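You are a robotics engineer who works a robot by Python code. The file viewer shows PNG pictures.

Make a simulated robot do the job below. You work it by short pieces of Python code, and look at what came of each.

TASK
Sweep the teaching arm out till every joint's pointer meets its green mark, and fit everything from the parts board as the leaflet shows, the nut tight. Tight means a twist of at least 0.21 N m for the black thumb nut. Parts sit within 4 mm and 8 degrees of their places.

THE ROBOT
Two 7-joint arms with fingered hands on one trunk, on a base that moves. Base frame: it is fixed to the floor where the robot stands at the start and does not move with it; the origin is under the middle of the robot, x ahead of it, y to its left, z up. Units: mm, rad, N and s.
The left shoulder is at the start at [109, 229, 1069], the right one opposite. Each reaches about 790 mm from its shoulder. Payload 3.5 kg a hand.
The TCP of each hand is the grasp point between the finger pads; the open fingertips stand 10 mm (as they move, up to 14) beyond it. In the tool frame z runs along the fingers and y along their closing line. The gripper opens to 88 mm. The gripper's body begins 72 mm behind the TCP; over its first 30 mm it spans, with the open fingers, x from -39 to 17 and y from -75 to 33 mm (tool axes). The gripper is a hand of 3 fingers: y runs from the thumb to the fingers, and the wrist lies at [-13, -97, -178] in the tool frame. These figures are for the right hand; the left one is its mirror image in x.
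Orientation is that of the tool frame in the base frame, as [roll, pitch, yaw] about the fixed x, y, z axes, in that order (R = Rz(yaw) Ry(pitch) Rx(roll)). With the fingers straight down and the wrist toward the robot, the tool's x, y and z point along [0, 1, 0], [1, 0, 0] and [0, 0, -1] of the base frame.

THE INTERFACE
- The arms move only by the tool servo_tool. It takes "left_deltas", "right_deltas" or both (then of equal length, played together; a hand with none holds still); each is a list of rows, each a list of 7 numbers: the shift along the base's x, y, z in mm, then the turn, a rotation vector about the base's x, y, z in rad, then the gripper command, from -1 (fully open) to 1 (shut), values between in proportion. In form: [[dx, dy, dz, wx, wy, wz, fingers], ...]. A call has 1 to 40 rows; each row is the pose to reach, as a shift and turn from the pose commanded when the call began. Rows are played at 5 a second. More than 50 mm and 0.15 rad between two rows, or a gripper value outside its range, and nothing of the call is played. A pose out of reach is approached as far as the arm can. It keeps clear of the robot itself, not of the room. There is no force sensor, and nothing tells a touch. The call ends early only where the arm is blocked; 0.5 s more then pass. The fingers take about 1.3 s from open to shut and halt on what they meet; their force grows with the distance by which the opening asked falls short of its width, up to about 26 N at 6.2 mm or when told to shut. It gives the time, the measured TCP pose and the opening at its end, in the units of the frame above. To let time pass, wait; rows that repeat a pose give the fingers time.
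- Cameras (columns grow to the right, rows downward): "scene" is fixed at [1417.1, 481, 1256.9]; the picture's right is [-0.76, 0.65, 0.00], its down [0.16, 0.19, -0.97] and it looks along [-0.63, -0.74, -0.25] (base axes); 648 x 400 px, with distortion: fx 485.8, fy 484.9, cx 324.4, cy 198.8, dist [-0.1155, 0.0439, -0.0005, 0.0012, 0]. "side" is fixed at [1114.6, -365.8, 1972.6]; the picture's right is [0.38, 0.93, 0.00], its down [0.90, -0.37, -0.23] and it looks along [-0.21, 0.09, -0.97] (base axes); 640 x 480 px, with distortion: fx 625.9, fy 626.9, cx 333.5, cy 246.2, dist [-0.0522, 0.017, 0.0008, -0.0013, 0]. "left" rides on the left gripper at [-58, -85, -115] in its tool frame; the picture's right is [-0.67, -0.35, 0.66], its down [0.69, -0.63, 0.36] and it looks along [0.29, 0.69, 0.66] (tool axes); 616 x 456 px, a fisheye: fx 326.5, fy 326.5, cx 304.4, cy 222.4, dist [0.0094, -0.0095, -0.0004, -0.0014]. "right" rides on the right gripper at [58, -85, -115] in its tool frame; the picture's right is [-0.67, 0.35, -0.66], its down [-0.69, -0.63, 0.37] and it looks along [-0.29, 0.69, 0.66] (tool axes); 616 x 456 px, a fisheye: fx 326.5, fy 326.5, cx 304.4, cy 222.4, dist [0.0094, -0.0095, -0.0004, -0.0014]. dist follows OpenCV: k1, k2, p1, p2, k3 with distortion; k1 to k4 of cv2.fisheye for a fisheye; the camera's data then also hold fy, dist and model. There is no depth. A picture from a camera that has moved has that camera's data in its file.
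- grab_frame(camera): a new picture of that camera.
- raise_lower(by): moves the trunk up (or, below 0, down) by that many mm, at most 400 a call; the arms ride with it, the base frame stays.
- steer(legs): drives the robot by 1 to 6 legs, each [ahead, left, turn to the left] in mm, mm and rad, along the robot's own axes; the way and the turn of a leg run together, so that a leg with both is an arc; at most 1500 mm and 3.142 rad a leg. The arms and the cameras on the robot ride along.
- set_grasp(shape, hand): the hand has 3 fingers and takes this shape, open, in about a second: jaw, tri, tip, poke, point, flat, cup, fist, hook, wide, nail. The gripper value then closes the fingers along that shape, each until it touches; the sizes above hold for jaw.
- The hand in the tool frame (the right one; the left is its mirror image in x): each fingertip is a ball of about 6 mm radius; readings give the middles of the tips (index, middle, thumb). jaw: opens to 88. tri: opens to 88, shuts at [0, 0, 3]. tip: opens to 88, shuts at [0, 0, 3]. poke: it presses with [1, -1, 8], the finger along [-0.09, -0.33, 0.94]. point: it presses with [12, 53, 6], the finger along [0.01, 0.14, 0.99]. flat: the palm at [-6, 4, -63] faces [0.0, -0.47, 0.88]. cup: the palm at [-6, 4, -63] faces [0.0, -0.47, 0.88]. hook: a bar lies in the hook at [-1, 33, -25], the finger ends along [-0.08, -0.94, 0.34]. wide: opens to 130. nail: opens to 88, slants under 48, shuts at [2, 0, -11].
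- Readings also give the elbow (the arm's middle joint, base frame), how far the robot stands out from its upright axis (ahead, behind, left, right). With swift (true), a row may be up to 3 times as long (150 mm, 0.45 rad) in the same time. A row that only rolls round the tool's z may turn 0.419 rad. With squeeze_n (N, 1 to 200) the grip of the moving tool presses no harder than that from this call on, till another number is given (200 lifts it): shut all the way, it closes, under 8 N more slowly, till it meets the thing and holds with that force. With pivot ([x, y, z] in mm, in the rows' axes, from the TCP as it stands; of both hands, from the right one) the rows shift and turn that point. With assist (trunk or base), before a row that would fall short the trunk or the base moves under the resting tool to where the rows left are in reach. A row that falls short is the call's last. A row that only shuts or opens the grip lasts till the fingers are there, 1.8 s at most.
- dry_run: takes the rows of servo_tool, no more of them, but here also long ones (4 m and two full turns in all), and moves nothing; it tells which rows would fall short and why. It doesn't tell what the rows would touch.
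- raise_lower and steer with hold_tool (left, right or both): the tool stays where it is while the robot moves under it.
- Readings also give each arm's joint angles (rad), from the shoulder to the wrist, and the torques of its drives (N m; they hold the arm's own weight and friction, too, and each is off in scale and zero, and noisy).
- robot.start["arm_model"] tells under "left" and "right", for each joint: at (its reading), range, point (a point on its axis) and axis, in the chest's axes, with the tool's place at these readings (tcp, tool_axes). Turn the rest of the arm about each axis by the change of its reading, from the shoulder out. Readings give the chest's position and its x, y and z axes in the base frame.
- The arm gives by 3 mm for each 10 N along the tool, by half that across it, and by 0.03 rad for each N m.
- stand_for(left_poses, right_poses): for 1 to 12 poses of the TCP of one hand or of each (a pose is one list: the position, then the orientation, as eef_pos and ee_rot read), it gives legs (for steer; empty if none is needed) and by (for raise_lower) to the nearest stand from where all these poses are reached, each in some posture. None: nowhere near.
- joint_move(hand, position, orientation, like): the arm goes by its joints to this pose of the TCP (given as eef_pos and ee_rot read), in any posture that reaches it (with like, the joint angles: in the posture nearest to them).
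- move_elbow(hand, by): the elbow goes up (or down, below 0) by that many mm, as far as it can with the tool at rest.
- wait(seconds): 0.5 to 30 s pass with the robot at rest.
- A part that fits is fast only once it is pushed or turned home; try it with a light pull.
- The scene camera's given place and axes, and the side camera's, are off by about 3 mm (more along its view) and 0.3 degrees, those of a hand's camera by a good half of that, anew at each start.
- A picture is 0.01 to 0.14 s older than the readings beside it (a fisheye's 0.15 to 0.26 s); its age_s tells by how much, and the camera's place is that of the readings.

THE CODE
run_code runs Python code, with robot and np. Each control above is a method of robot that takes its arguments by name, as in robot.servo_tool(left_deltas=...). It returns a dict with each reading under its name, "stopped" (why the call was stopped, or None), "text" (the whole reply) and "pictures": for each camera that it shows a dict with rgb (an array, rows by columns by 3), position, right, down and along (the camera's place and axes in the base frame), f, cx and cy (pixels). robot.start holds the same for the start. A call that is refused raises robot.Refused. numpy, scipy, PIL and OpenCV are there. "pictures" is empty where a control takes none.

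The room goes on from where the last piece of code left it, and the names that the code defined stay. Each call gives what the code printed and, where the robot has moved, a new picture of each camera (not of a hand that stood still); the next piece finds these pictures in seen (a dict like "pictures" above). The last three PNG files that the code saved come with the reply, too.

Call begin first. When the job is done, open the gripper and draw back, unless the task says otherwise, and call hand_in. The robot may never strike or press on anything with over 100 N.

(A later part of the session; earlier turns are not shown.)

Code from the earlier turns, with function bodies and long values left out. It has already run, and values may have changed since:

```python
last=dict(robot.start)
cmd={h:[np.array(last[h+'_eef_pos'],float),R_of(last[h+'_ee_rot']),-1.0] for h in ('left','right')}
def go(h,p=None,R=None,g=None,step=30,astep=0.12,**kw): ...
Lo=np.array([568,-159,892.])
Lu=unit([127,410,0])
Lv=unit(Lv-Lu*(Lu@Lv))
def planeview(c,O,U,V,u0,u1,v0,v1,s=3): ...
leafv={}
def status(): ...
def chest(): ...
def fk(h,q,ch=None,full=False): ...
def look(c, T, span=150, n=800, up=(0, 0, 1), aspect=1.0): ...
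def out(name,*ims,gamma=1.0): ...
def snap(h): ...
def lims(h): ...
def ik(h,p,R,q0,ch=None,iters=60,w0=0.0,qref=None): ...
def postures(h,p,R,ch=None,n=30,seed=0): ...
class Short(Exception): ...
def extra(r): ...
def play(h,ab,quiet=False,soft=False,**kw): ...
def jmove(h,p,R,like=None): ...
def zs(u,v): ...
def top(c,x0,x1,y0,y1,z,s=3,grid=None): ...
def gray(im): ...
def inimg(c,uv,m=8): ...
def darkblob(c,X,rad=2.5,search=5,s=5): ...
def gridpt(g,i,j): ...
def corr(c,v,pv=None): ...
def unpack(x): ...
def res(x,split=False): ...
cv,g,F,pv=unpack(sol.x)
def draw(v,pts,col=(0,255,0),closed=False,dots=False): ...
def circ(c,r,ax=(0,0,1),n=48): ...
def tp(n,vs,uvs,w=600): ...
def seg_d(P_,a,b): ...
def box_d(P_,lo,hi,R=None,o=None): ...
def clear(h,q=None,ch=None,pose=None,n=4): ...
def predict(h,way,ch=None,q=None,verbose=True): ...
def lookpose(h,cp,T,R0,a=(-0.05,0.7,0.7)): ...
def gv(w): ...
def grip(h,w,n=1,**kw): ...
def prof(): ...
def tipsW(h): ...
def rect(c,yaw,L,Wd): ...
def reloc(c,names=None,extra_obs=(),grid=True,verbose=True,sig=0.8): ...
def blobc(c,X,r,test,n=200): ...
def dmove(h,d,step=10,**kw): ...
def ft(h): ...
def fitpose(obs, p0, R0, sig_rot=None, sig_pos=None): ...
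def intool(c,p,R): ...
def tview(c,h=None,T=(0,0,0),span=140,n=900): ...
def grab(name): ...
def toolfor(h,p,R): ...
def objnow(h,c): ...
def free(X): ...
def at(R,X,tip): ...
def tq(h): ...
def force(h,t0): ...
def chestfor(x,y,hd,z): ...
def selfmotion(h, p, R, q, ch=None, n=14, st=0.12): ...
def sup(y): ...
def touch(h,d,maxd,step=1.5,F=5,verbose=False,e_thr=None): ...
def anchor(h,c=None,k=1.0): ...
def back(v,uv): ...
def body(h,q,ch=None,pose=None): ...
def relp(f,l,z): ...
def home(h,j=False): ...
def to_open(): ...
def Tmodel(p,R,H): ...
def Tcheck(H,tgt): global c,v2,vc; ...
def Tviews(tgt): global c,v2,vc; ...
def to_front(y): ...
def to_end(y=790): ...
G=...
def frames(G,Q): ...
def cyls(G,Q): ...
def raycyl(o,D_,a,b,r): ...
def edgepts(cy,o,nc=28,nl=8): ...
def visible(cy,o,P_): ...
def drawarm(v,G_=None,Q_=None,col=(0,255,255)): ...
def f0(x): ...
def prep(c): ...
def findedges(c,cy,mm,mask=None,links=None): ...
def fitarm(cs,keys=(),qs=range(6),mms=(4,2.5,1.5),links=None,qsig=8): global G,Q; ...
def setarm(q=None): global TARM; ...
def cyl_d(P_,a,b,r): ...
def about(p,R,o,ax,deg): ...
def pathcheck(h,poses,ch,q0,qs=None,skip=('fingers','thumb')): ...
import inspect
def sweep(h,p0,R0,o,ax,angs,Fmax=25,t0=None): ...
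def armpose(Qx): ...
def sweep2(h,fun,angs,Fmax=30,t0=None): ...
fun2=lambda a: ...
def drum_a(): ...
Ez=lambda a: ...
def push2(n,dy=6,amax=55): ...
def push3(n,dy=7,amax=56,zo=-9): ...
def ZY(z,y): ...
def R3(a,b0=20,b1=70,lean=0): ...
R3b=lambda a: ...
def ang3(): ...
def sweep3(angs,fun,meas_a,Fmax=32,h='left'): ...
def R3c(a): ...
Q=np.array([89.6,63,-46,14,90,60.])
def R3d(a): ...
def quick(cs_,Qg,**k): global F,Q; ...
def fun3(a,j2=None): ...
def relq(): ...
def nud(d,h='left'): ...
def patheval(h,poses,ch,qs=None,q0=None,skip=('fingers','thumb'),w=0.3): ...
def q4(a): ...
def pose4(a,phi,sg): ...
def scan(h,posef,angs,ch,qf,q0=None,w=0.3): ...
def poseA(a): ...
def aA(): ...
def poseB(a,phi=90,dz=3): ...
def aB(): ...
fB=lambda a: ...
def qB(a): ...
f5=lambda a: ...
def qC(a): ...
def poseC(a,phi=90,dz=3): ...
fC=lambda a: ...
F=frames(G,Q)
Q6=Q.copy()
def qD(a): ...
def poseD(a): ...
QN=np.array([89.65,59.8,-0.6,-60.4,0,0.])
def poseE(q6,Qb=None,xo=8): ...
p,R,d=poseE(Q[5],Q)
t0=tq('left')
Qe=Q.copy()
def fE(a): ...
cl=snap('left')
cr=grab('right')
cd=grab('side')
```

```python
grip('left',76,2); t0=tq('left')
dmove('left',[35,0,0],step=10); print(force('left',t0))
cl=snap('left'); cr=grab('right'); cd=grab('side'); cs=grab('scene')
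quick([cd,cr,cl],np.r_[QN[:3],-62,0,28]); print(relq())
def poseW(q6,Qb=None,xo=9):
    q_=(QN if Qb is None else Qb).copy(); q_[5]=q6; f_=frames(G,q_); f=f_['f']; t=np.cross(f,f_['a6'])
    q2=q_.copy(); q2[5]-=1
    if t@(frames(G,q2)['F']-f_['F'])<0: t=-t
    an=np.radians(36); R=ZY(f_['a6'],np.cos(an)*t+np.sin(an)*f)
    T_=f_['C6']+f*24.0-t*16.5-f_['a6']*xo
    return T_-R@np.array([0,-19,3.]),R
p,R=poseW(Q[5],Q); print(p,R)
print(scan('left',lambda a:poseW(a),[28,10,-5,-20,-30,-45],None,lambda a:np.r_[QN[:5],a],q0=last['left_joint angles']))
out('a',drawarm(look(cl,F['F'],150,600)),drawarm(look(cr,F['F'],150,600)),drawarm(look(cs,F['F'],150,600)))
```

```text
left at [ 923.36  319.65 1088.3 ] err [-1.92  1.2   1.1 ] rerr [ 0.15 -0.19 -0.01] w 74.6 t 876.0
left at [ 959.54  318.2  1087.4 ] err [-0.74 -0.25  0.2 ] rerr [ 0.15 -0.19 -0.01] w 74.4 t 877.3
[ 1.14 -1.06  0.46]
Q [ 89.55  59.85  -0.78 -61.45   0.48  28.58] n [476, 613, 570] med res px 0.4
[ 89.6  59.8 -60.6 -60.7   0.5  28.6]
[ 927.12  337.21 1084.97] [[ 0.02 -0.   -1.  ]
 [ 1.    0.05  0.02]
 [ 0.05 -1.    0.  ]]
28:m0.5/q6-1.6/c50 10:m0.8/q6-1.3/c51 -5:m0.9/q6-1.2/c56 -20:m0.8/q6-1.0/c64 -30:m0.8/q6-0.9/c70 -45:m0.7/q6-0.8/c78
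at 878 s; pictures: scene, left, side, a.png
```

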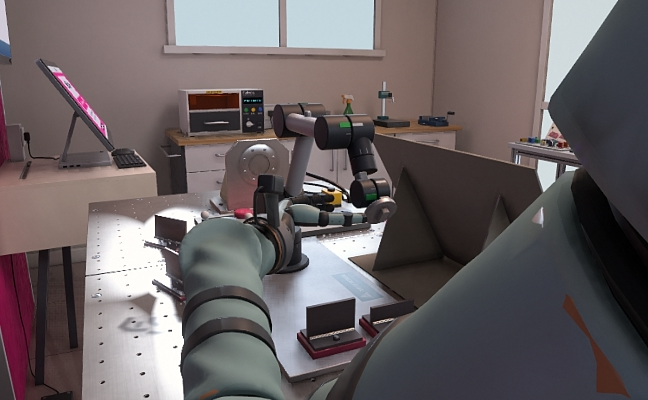

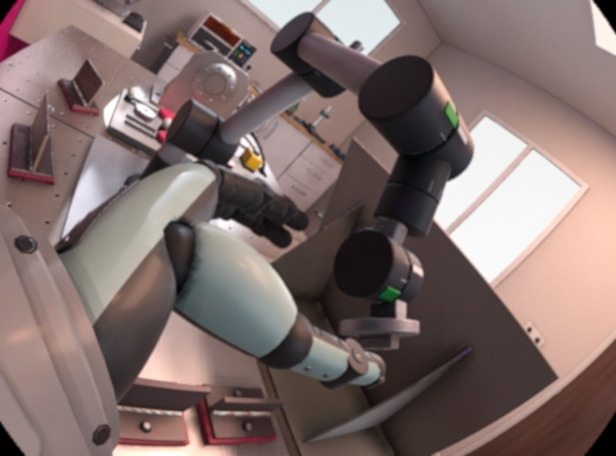

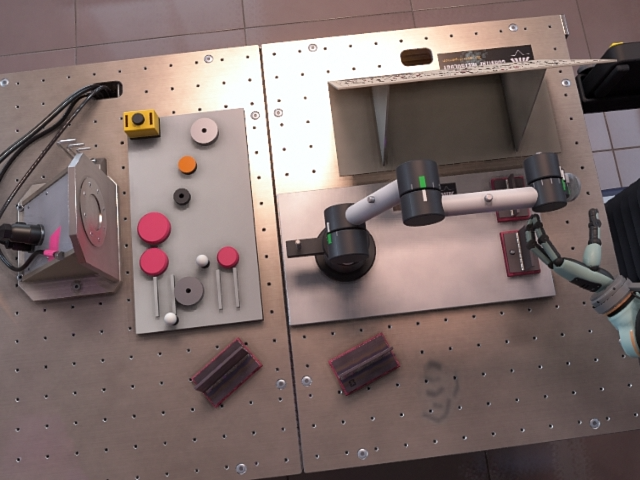

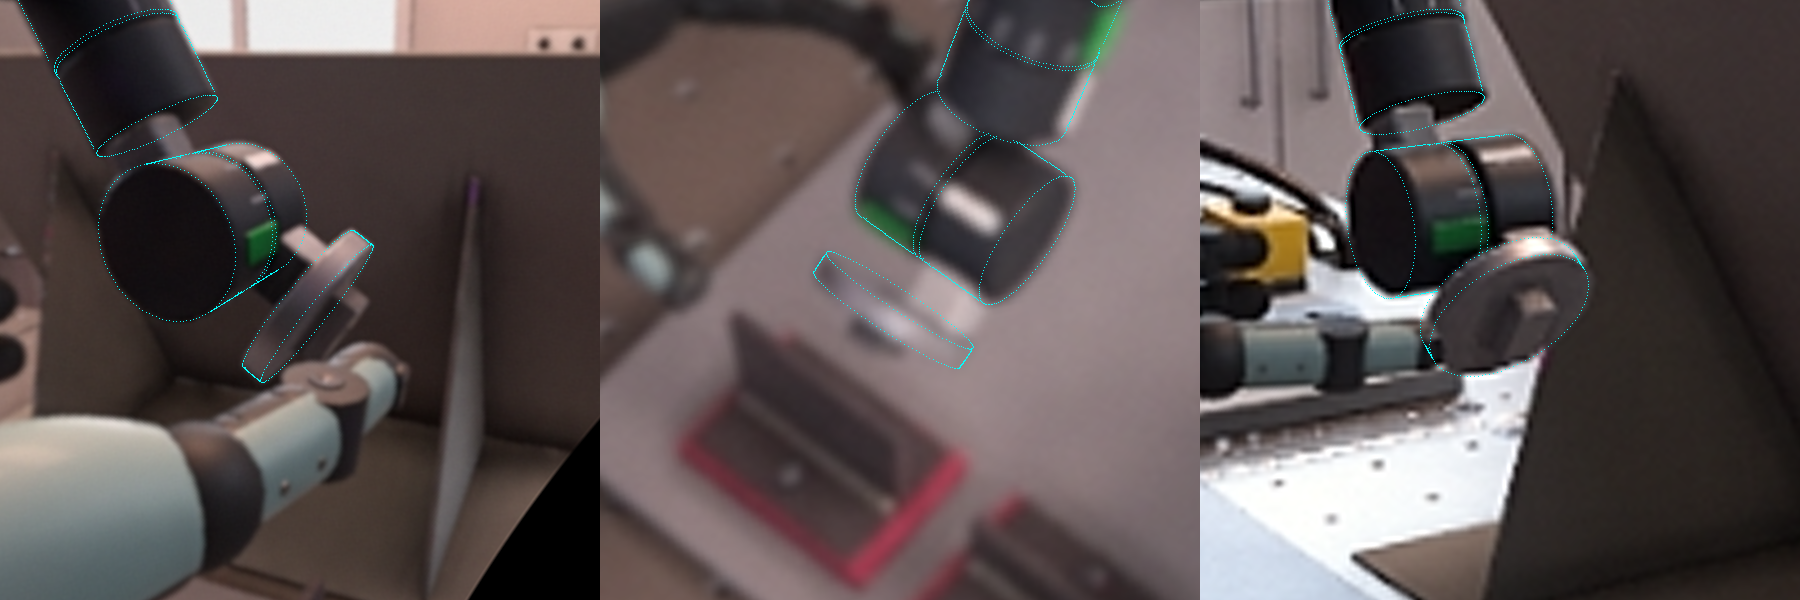

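```python
Qw=Q.copy()
go('left',p+[35,0,0],R,gv(46)); cl=snap('left'); anchor('left',cl,0.7)
t0=tq('left')
go('left',p+[12,0,0],step=10); go('left',p,step=6); print(force('left',t0))
def tipsft(Qx):
    f_=frames(G,Qx); f=f_['f']; t=np.cross(f,f_['a6']); t=t if t@np.array([0,-1,-1.])>0 else -t
    return [tuple(np.round([(w-f_['C6'])@f,(w-f_['C6'])@t,-(w-f_['C6'])@f_['a6']],1)) for w in tipsW('left')]
print(np.array(tipsft(Qw)))
grip('left',26,2,squeeze_n=14); ft('left'); print(force('left',t0)); print(np.array(tipsft(Qw)))
cl=snap('left'); cr=grab('right'); cs=grab('scene')
out('a',drawarm(look(cl,F['F'],150,600)),drawarm(look(cr,F['F'],150,600)),drawarm(look(cs,F['F'],150,600)))
```

```text
left at [ 962.03  337.21 1085.1 ] err [-0.09 -0.    0.13] rerr [ 0.31  0.1  -0.11] w 45.3 t 880.9
left at [ 937.8   336.13 1083.4 ] err [-1.32 -1.08 -1.57] rerr [-0.07 -0.05  0.13] w 45.3 t 882.5
left at [ 927.76  337.43 1082.7 ] err [ 0.64  0.22 -2.27] rerr [-0.01 -0.05  0.19] w 45.3 t 883.5
[-0.18  0.25 -0.02]
[[ 48.7  26.4   9.1]
 [ 60.8  18.5   9.6]
 [ 19.  -22.9   9.2]]
left at [ 927.75  337.12 1082.7 ] err [ 0.63 -0.09 -2.27] rerr [-0.18 -0.04  0.01] w 24.7 t 885.0
left tips [[-4.9, 19.1, 3.7], [9.2, 19.6, 4.1], [0.2, -19.8, 2.8]] w 24.7 tq [18.66, 5.5, 3.69, 4.75, 0.33, 0.36, -0.05]
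[-0.32  1.22 -0.05]
[[ 43.6  19.2   8.9]
 [ 55.3  11.3   8.5]
 [ 24.9 -15.3   9.9]]
at 886 s; pictures: scene, left, side, a.png
```

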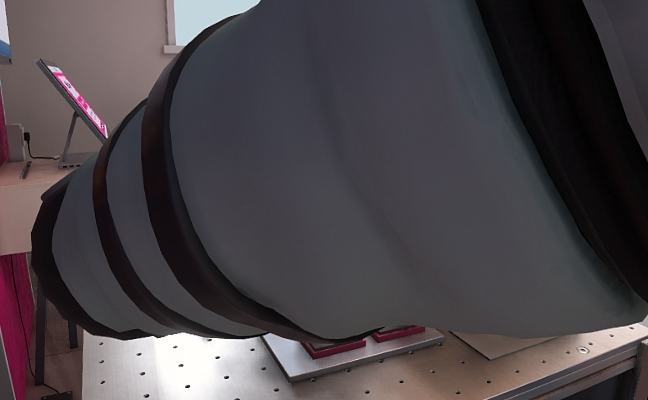

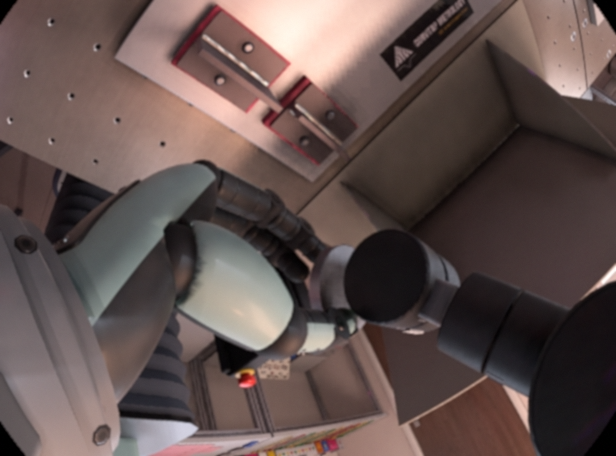

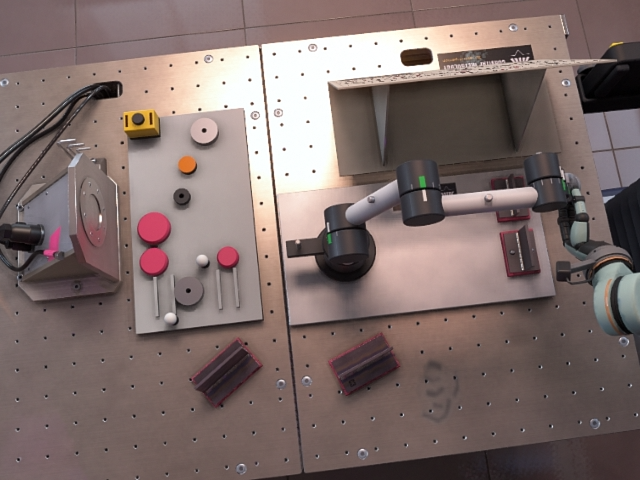

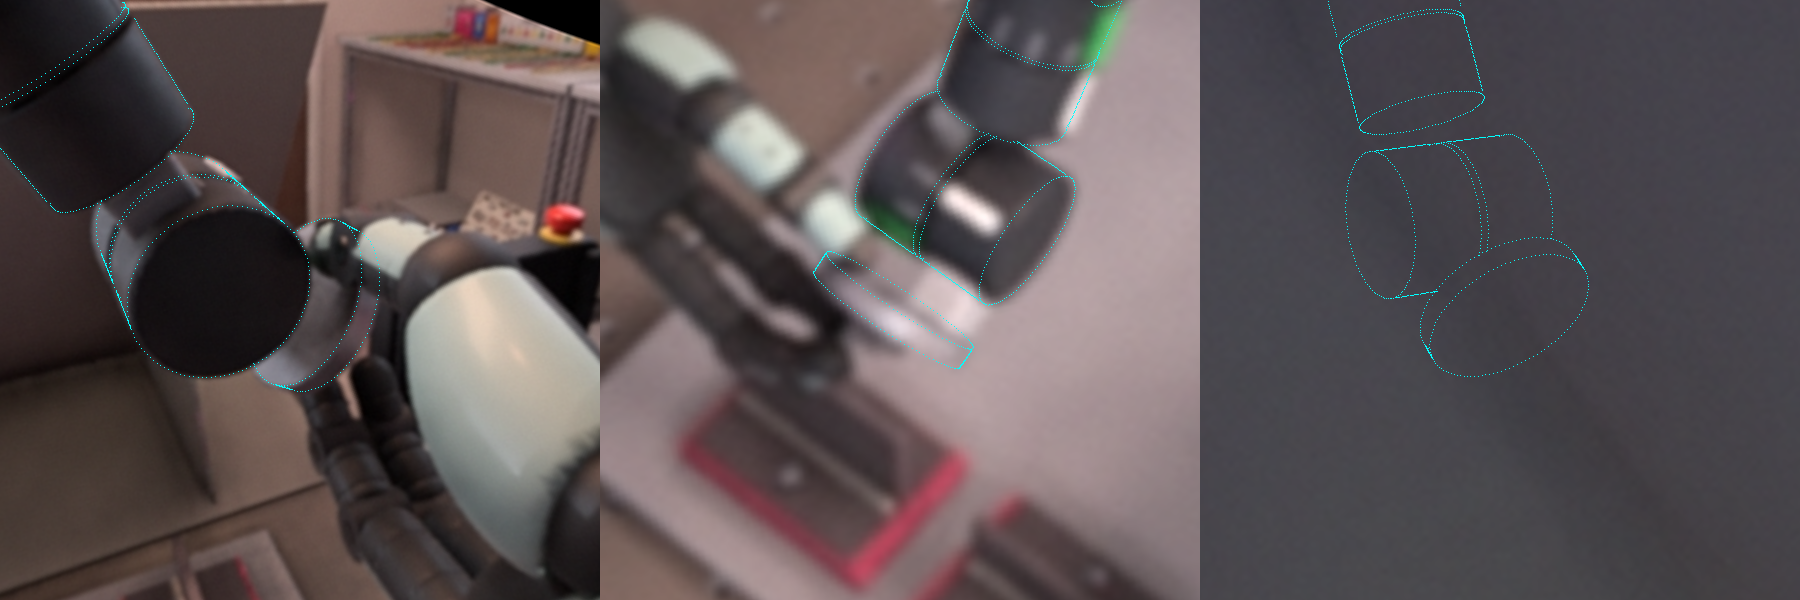

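```python
QW0=Qw.copy(); QW0[3]=-60.8
def fW(a,lam=None):
    q6=Qw[5]-a; p,R=poseW(q6,QW0,7.5); f_=frames(G,np.r_[QW0[:5],q6]); f=f_['f']; t=np.cross(f,f_['a6']); t=t if t@np.array([0,-1,-1.])>0 else -t
    c=f_['C6']+f*33.2; lam=np.interp(a,[0,3],[5,11]) if lam is None else lam
    return about(p-t*1.5-f*0.7,R,c,np.cross(f,t),lam)
sweep3([0,3,7,12,18,24,30],fW,lambda:0,Fmax=16)
cl=snap('left'); cr=grab('right'); cd=grab('side')
quick([cd,cr,cl],np.r_[QW0[:5],0]); print(relq()); ft('left'); print(np.array(tipsft(Q)))
out('a',drawarm(look(cl,F['F'],150,600)),drawarm(look(cr,F['F'],150,600)))
```

```text
0 0 F [-0.  2.  0.] Ft -0.7 err [ 0.5 -1.7 -0.8] w 25.1
3 0 F [-1.  1.  1.] Ft -1.6 err [ 1.  -0.1 -0.9] w 28.1
7 0 F [-4. -2. -1.] Ft 1.6 err [ 0.3 -0.6 -1.6] w 23.5
12 0 F [-3.  0.  2.] Ft -1.7 err [-0.   0.1 -0.6] w 23.5
18 0 F [-3.  0.  2.] Ft -1.5 err [-1.   0.2 -0. ] w 23.6
24 0 F [-3.  2.  3.] Ft -3.0 err [ 0.9 -0.1 -0.6] w 23.6
30 0 F [-2.  3.  2.] Ft -4.0 err [-0.2 -1.3 -1.4] w 23.6
Q [ 89.7   59.9   -0.86 -61.15  -1.85   0.92] n [472, 592, 298] med res px 0.39
[ 89.7  59.9 -60.8 -60.3  -1.8   0.9]
left tips [[-4.0, 20.4, 5.2], [8.4, 18.4, 3.6], [-4.3, -18.3, 2.2]] w 23.6 tq [18.64, 3.68, 4.11, 6.89, 0.39, 0.77, -0.25]
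[[ 39.9  20.4   5. ]
 [ 50.5  13.8   6.9]
 [ 24.4 -14.9   9.6]]
at 891 s; pictures: scene, left, side, a.png
```

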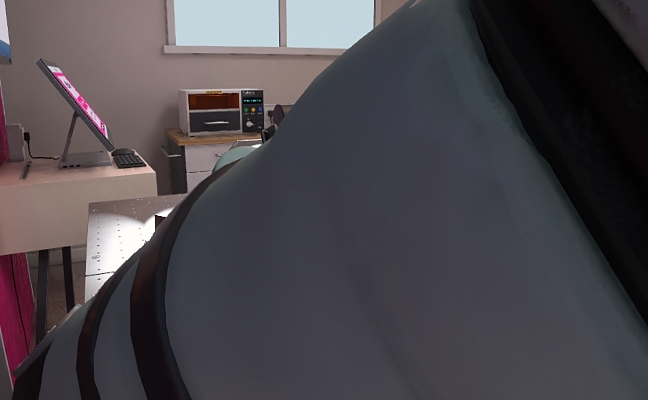

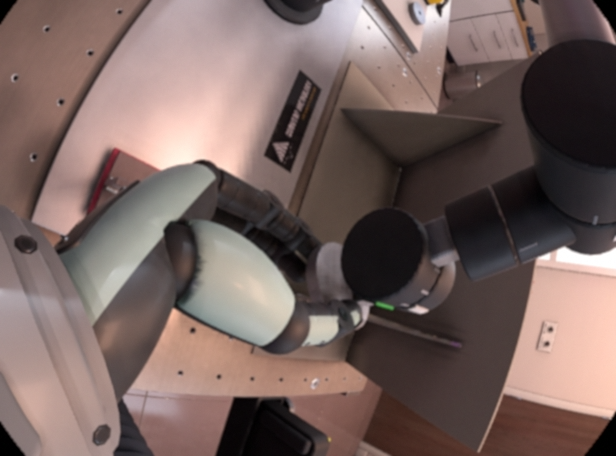

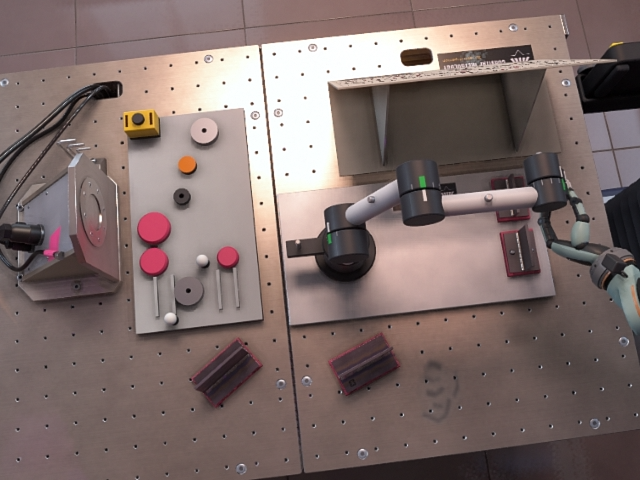

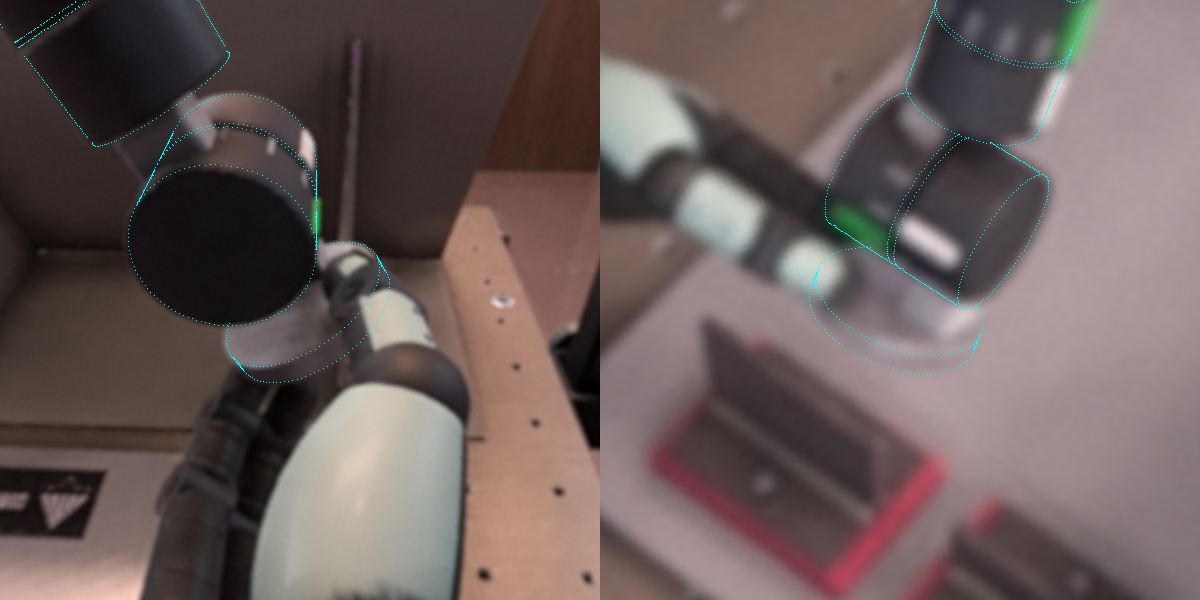

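```python
def fW(a,lam=11):
    q6=Qw[5]-a; p,R=poseW(q6,QW0,7.5); f_=frames(G,np.r_[QW0[:5],q6]); f=f_['f']; t=np.cross(f,f_['a6']); t=t if t@np.array([0,-1,-1.])>0 else -t
    c=f_['C6']+f*33.2
    return about(p-t*2.5-f*0.3,R,c,np.cross(f,t),lam)
sweep3([33,37,42,47,52,56,59],fW,lambda:0,Fmax=16)
cl=snap('left'); cr=grab('right'); cd=grab('side')
quick([cd,cr,cl],np.r_[QW0[:5],-27]); print(relq()); ft('left'); print(np.array(tipsft(Q)))
out('a',drawarm(look(cl,F['F'],150,600)),look(cr,F['C6'],110,600),look(grab('scene'),F['C6'],110,600))
```

```text
33 0 F [-3.  4. -0.] Ft -3.1 err [ 0.1 -0.  -0.7] w 23.5
37 0 F [-2.  5. -0.] Ft -4.4 err [ 1.   0.2 -0.8] w 23.6
42 0 F [-1.  6.  2.] Ft -6.4 err [ 0.3 -1.  -1.4] w 23.5
47 0 F [-2.  6.  1.] Ft -6.5 err [ 0.4  0.5 -1.1] w 23.5
52 0 F [-3.  8.  3.] Ft -7.8 err [-0.2 -0.5 -1. ] w 23.5
56 0 F [-2.  8.  2.] Ft -8.7 err [-0.5 -0.4 -1.6] w 23.5
59 0 F [-2.  8.  2.] Ft -8.3 err [ 0.6  0.1 -1.5] w 23.5
Q [ 89.67  59.86  -1.04 -61.64   1.11 -25.96] n [434, 603, 502] med res px 0.45
[ 89.7  59.9 -60.9 -60.6   1.1 -26. ]
left tips [[-4.1, 19.9, 3.9], [8.4, 18.4, 3.6], [-3.6, -18.3, 2.9]] w 23.5 tq [17.19, 2.1, 3.2, 7.9, 0.42, 0.43, -0.24]
[[ 39.3  17.6   8.2]
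 [ 50.4  11.6   8.5]
 [ 25.7 -18.1   8.7]]
at 896 s; pictures: scene, left, side, a.png
```

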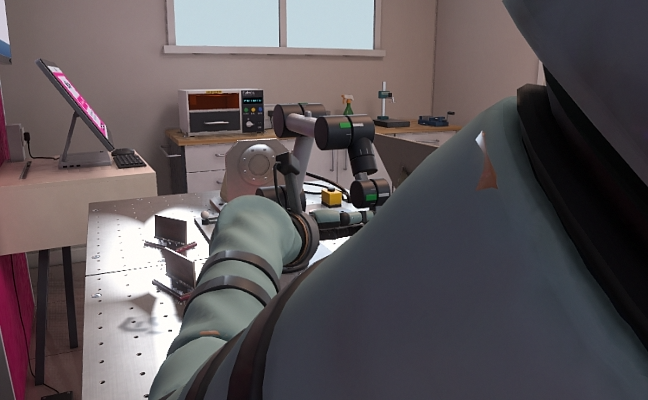

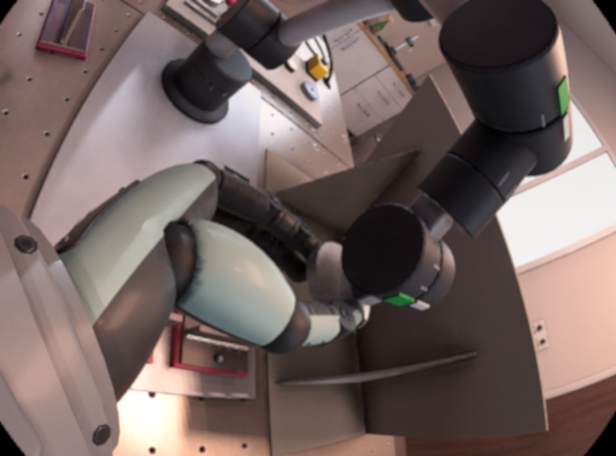

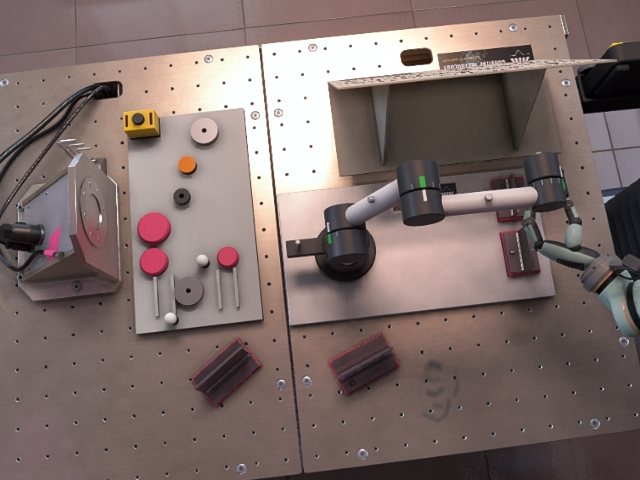

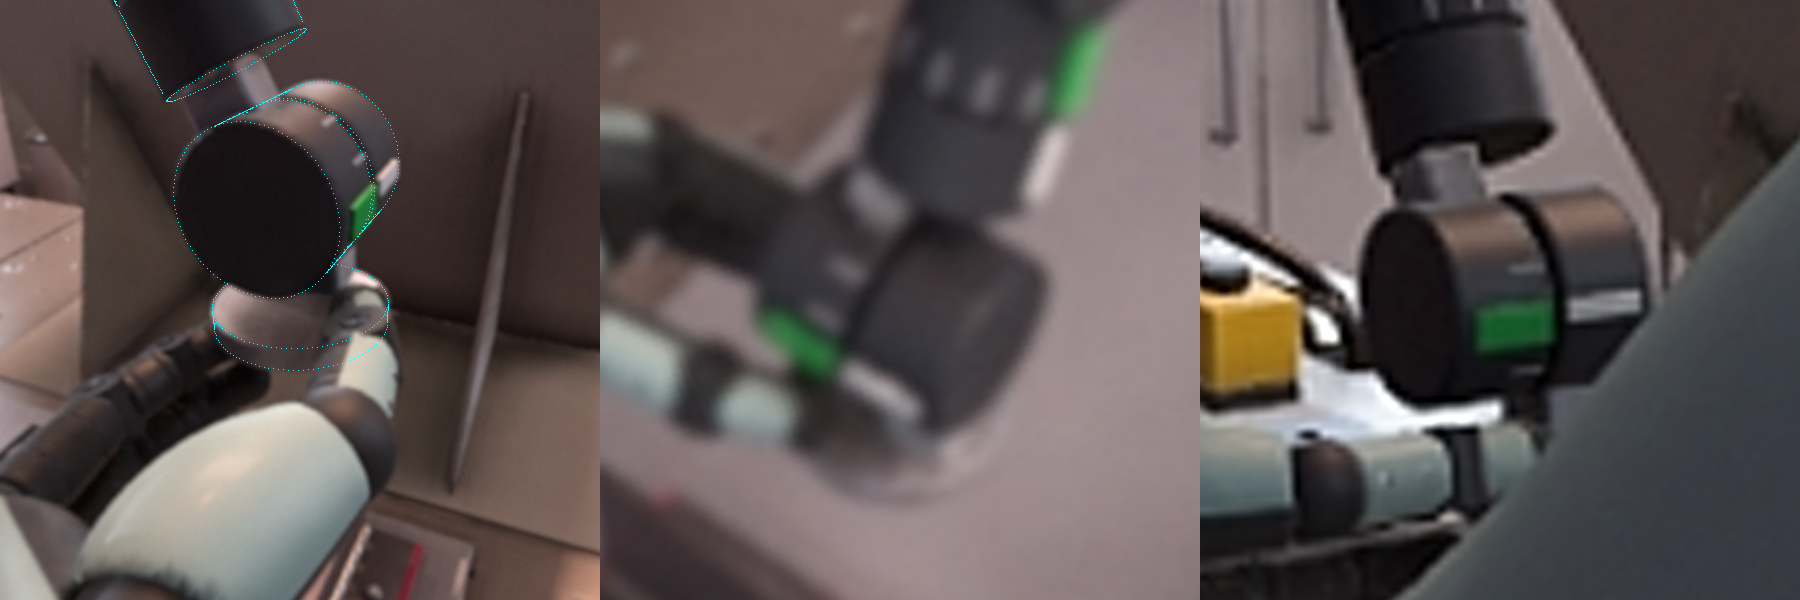

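```python
sweep3([62,65],fW,lambda:0,Fmax=16)
cl=snap('left'); cr=grab('right'); cd=grab('side'); cs=grab('scene')
quick([cd,cr,cl],np.r_[QW0[:5],-30]); print(relq()); ft('left'); print(np.array(tipsft(Q)))
out('a',drawarm(look(cl,F['F'],150,600)),look(cr,F['C6'],110,600),look(cs,F['C6'],70,600))
```

```text
62 0 F [-1. 10.  2.] Ft -10.1 err [ 0.  -0.7 -0.8] w 23.5
65 0 F [-4.  7.  3.] Ft -6.7 err [ 0.8  0.5 -1.1] w 23.8
Q [ 89.64  60.02  -1.08 -61.46   0.82 -31.45] n [433, 607, 499] med res px 0.42
[ 89.6  60.  -61.1 -60.4   0.8 -31.5]
left tips [[-4.1, 19.9, 3.9], [8.4, 18.4, 3.6], [-3.6, -18.3, 2.9]] w 23.8 tq [17.84, 1.39, 2.63, 8.2, 0.4, 0.5, -0.29]
[[ 39.   17.5   8.1]
 [ 50.1  11.6   8.4]
 [ 25.6 -18.3   8.8]]
at 898 s; pictures: scene, left, side, a.png
```

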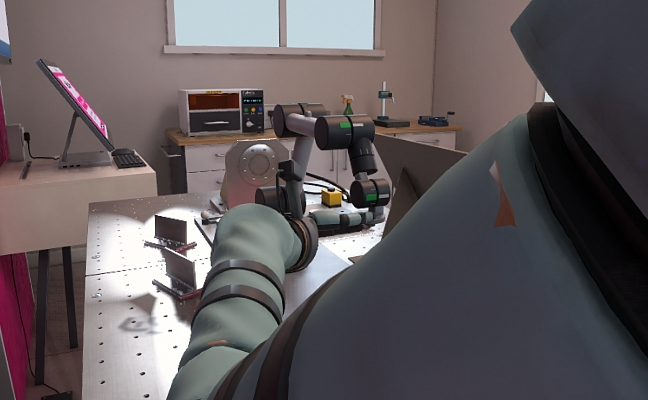

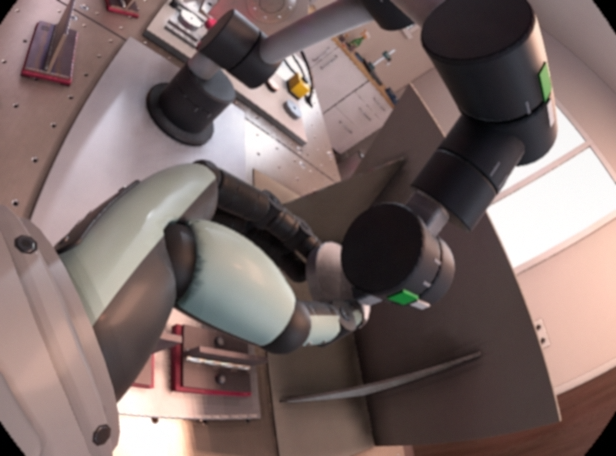

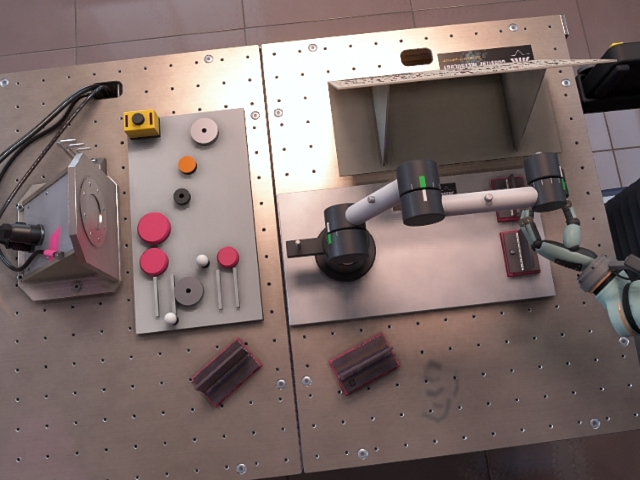

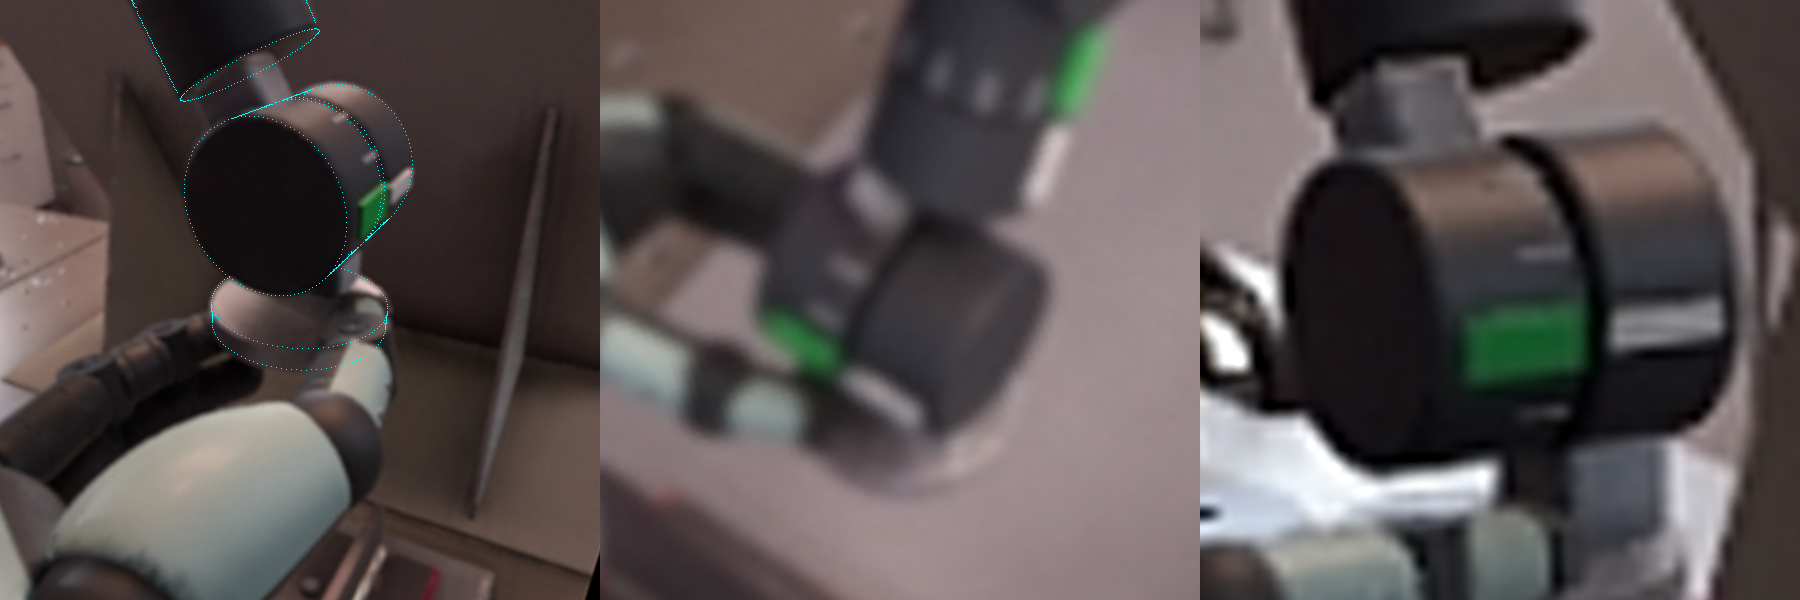

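```python
go('left',*fW(62,3))
grip('left',50,2); t0=tq('left')
dmove('left',[20,0,0],step=7); print(force('left',t0)); dmove('left',[30,0,0],step=15); A1=[snap('left')]
dmove('left',[40,0,-30],step=15); A1.append(snap('left'))
cr=grab('right'); cd=grab('side')
quick([cd,cr]+A1,Q); print(relq())
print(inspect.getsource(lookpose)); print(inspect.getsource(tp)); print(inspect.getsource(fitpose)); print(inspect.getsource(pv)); print(leafv.keys())
out('a',*[drawarm(look(c,F['C6'],200,600)) for c in A1])
```

```text
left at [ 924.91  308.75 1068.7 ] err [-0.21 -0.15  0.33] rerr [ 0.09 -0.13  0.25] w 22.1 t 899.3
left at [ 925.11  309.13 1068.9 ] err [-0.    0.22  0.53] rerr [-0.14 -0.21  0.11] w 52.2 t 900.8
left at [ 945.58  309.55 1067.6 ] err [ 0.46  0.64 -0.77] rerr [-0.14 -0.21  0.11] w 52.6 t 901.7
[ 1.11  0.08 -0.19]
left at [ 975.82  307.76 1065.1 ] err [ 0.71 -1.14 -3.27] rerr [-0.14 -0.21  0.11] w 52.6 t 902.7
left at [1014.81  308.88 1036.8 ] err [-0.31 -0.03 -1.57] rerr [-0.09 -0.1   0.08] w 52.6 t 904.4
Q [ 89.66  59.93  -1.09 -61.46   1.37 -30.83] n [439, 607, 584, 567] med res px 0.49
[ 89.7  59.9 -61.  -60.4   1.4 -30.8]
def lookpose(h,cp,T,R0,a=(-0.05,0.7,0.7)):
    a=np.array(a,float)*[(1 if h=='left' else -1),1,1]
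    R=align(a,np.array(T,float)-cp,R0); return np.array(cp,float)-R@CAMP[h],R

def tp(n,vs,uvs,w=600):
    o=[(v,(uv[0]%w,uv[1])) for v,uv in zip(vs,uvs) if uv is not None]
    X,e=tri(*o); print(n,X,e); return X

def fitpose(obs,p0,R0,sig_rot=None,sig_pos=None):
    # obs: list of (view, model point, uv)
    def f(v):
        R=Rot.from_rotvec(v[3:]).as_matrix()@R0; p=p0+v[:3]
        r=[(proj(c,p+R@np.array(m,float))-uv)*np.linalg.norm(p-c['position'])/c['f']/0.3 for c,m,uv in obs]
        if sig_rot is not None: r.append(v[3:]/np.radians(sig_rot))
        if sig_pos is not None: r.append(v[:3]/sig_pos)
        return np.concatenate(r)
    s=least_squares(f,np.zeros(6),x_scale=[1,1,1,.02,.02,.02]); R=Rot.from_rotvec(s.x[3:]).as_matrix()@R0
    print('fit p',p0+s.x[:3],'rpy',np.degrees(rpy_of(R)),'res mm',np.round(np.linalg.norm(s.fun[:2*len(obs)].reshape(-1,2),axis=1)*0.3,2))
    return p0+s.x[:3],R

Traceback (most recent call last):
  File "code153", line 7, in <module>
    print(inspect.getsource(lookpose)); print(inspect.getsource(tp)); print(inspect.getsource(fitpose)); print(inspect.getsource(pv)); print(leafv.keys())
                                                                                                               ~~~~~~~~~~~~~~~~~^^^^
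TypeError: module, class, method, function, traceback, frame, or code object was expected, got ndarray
at 905 s; pictures: scene, left, side
```

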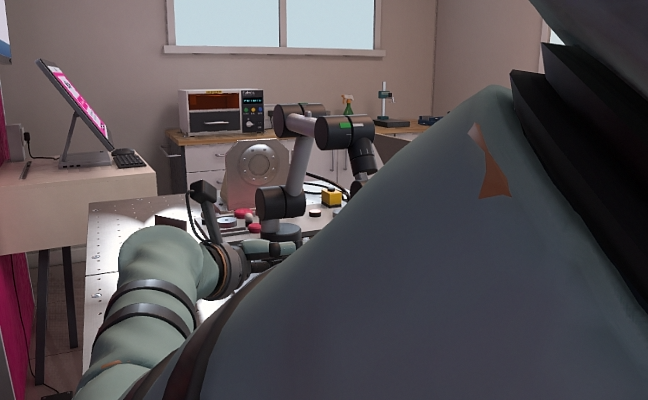

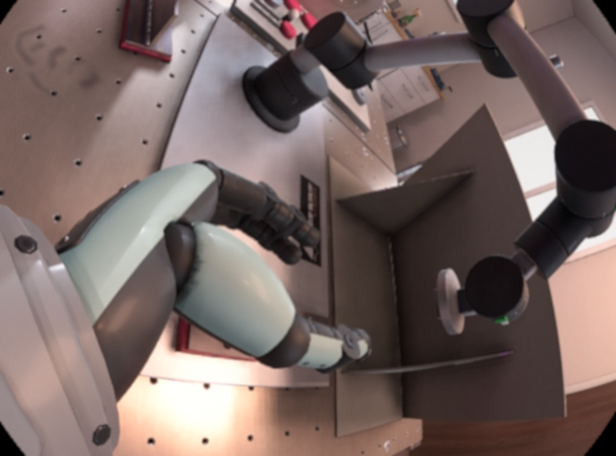

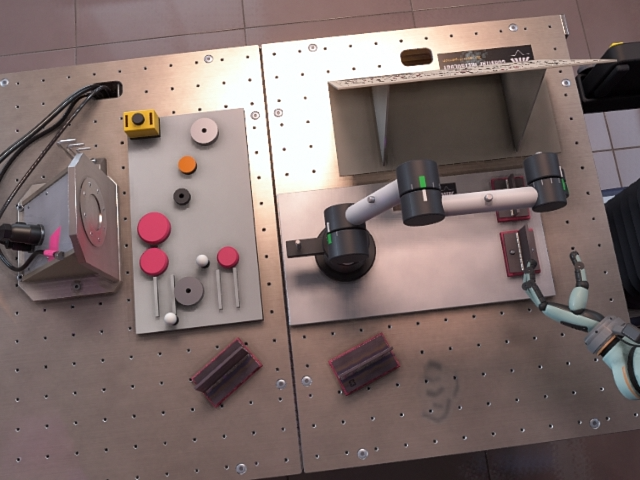

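```python
def leaf(key,du=52,dv=52,s=6,off=(0,0)):
    u,v=key; u+=off[0]; v+=off[1]
    return planeview(leafv[key],Lo,-Lu,Lv,-u-du,-u+du,v-dv,v+dv,s)
out('a',leaf((293,130)),leaf((212,130)),leaf((131,130)))
out('b',leaf((50,130)),leaf((375,130)),leaf((375,75)))
out('c',leaf((250,72),100,40,6),leaf((90,72),80,40,6))
```

```text
at 905 s; pictures: a.png, b.png
```

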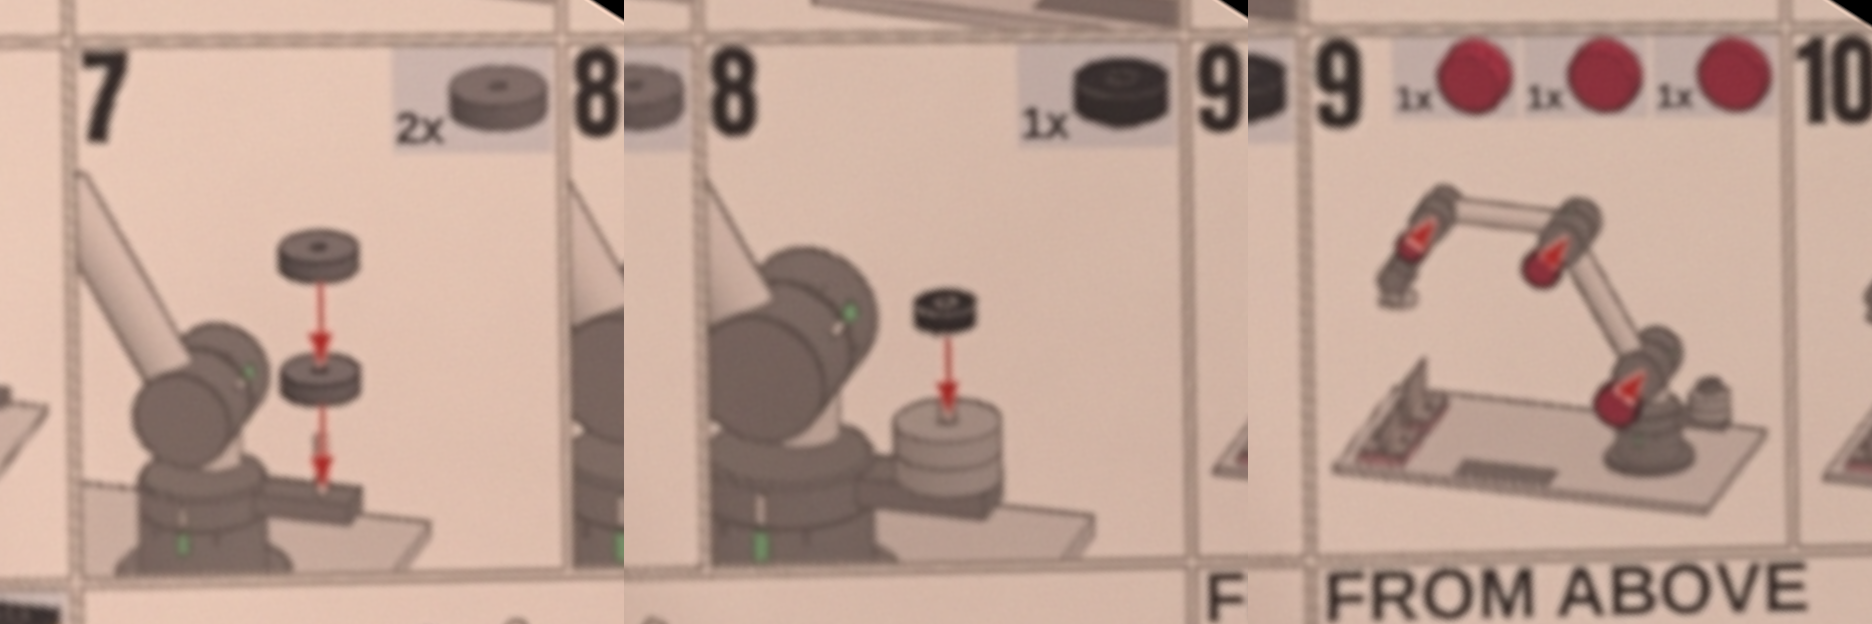

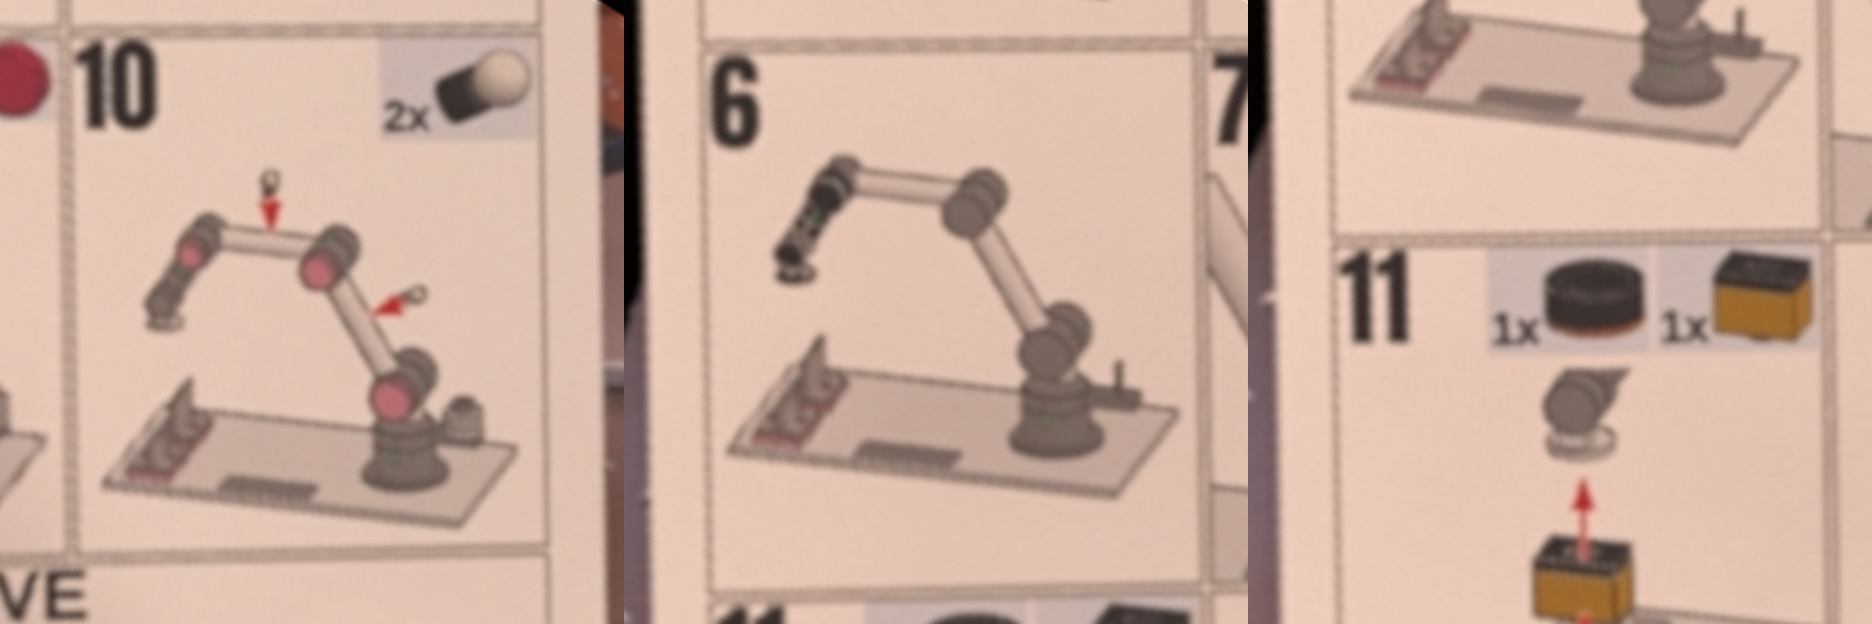

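```python
out('a',leaf((375,75),50,50,7,(0,-25)),leaf((250,72),85,50,7,(0,-25)))
out('b',leaf((90,72),85,50,9,(0,-25)))
```

```text
at 905 s; pictures: a.png, b.png
```

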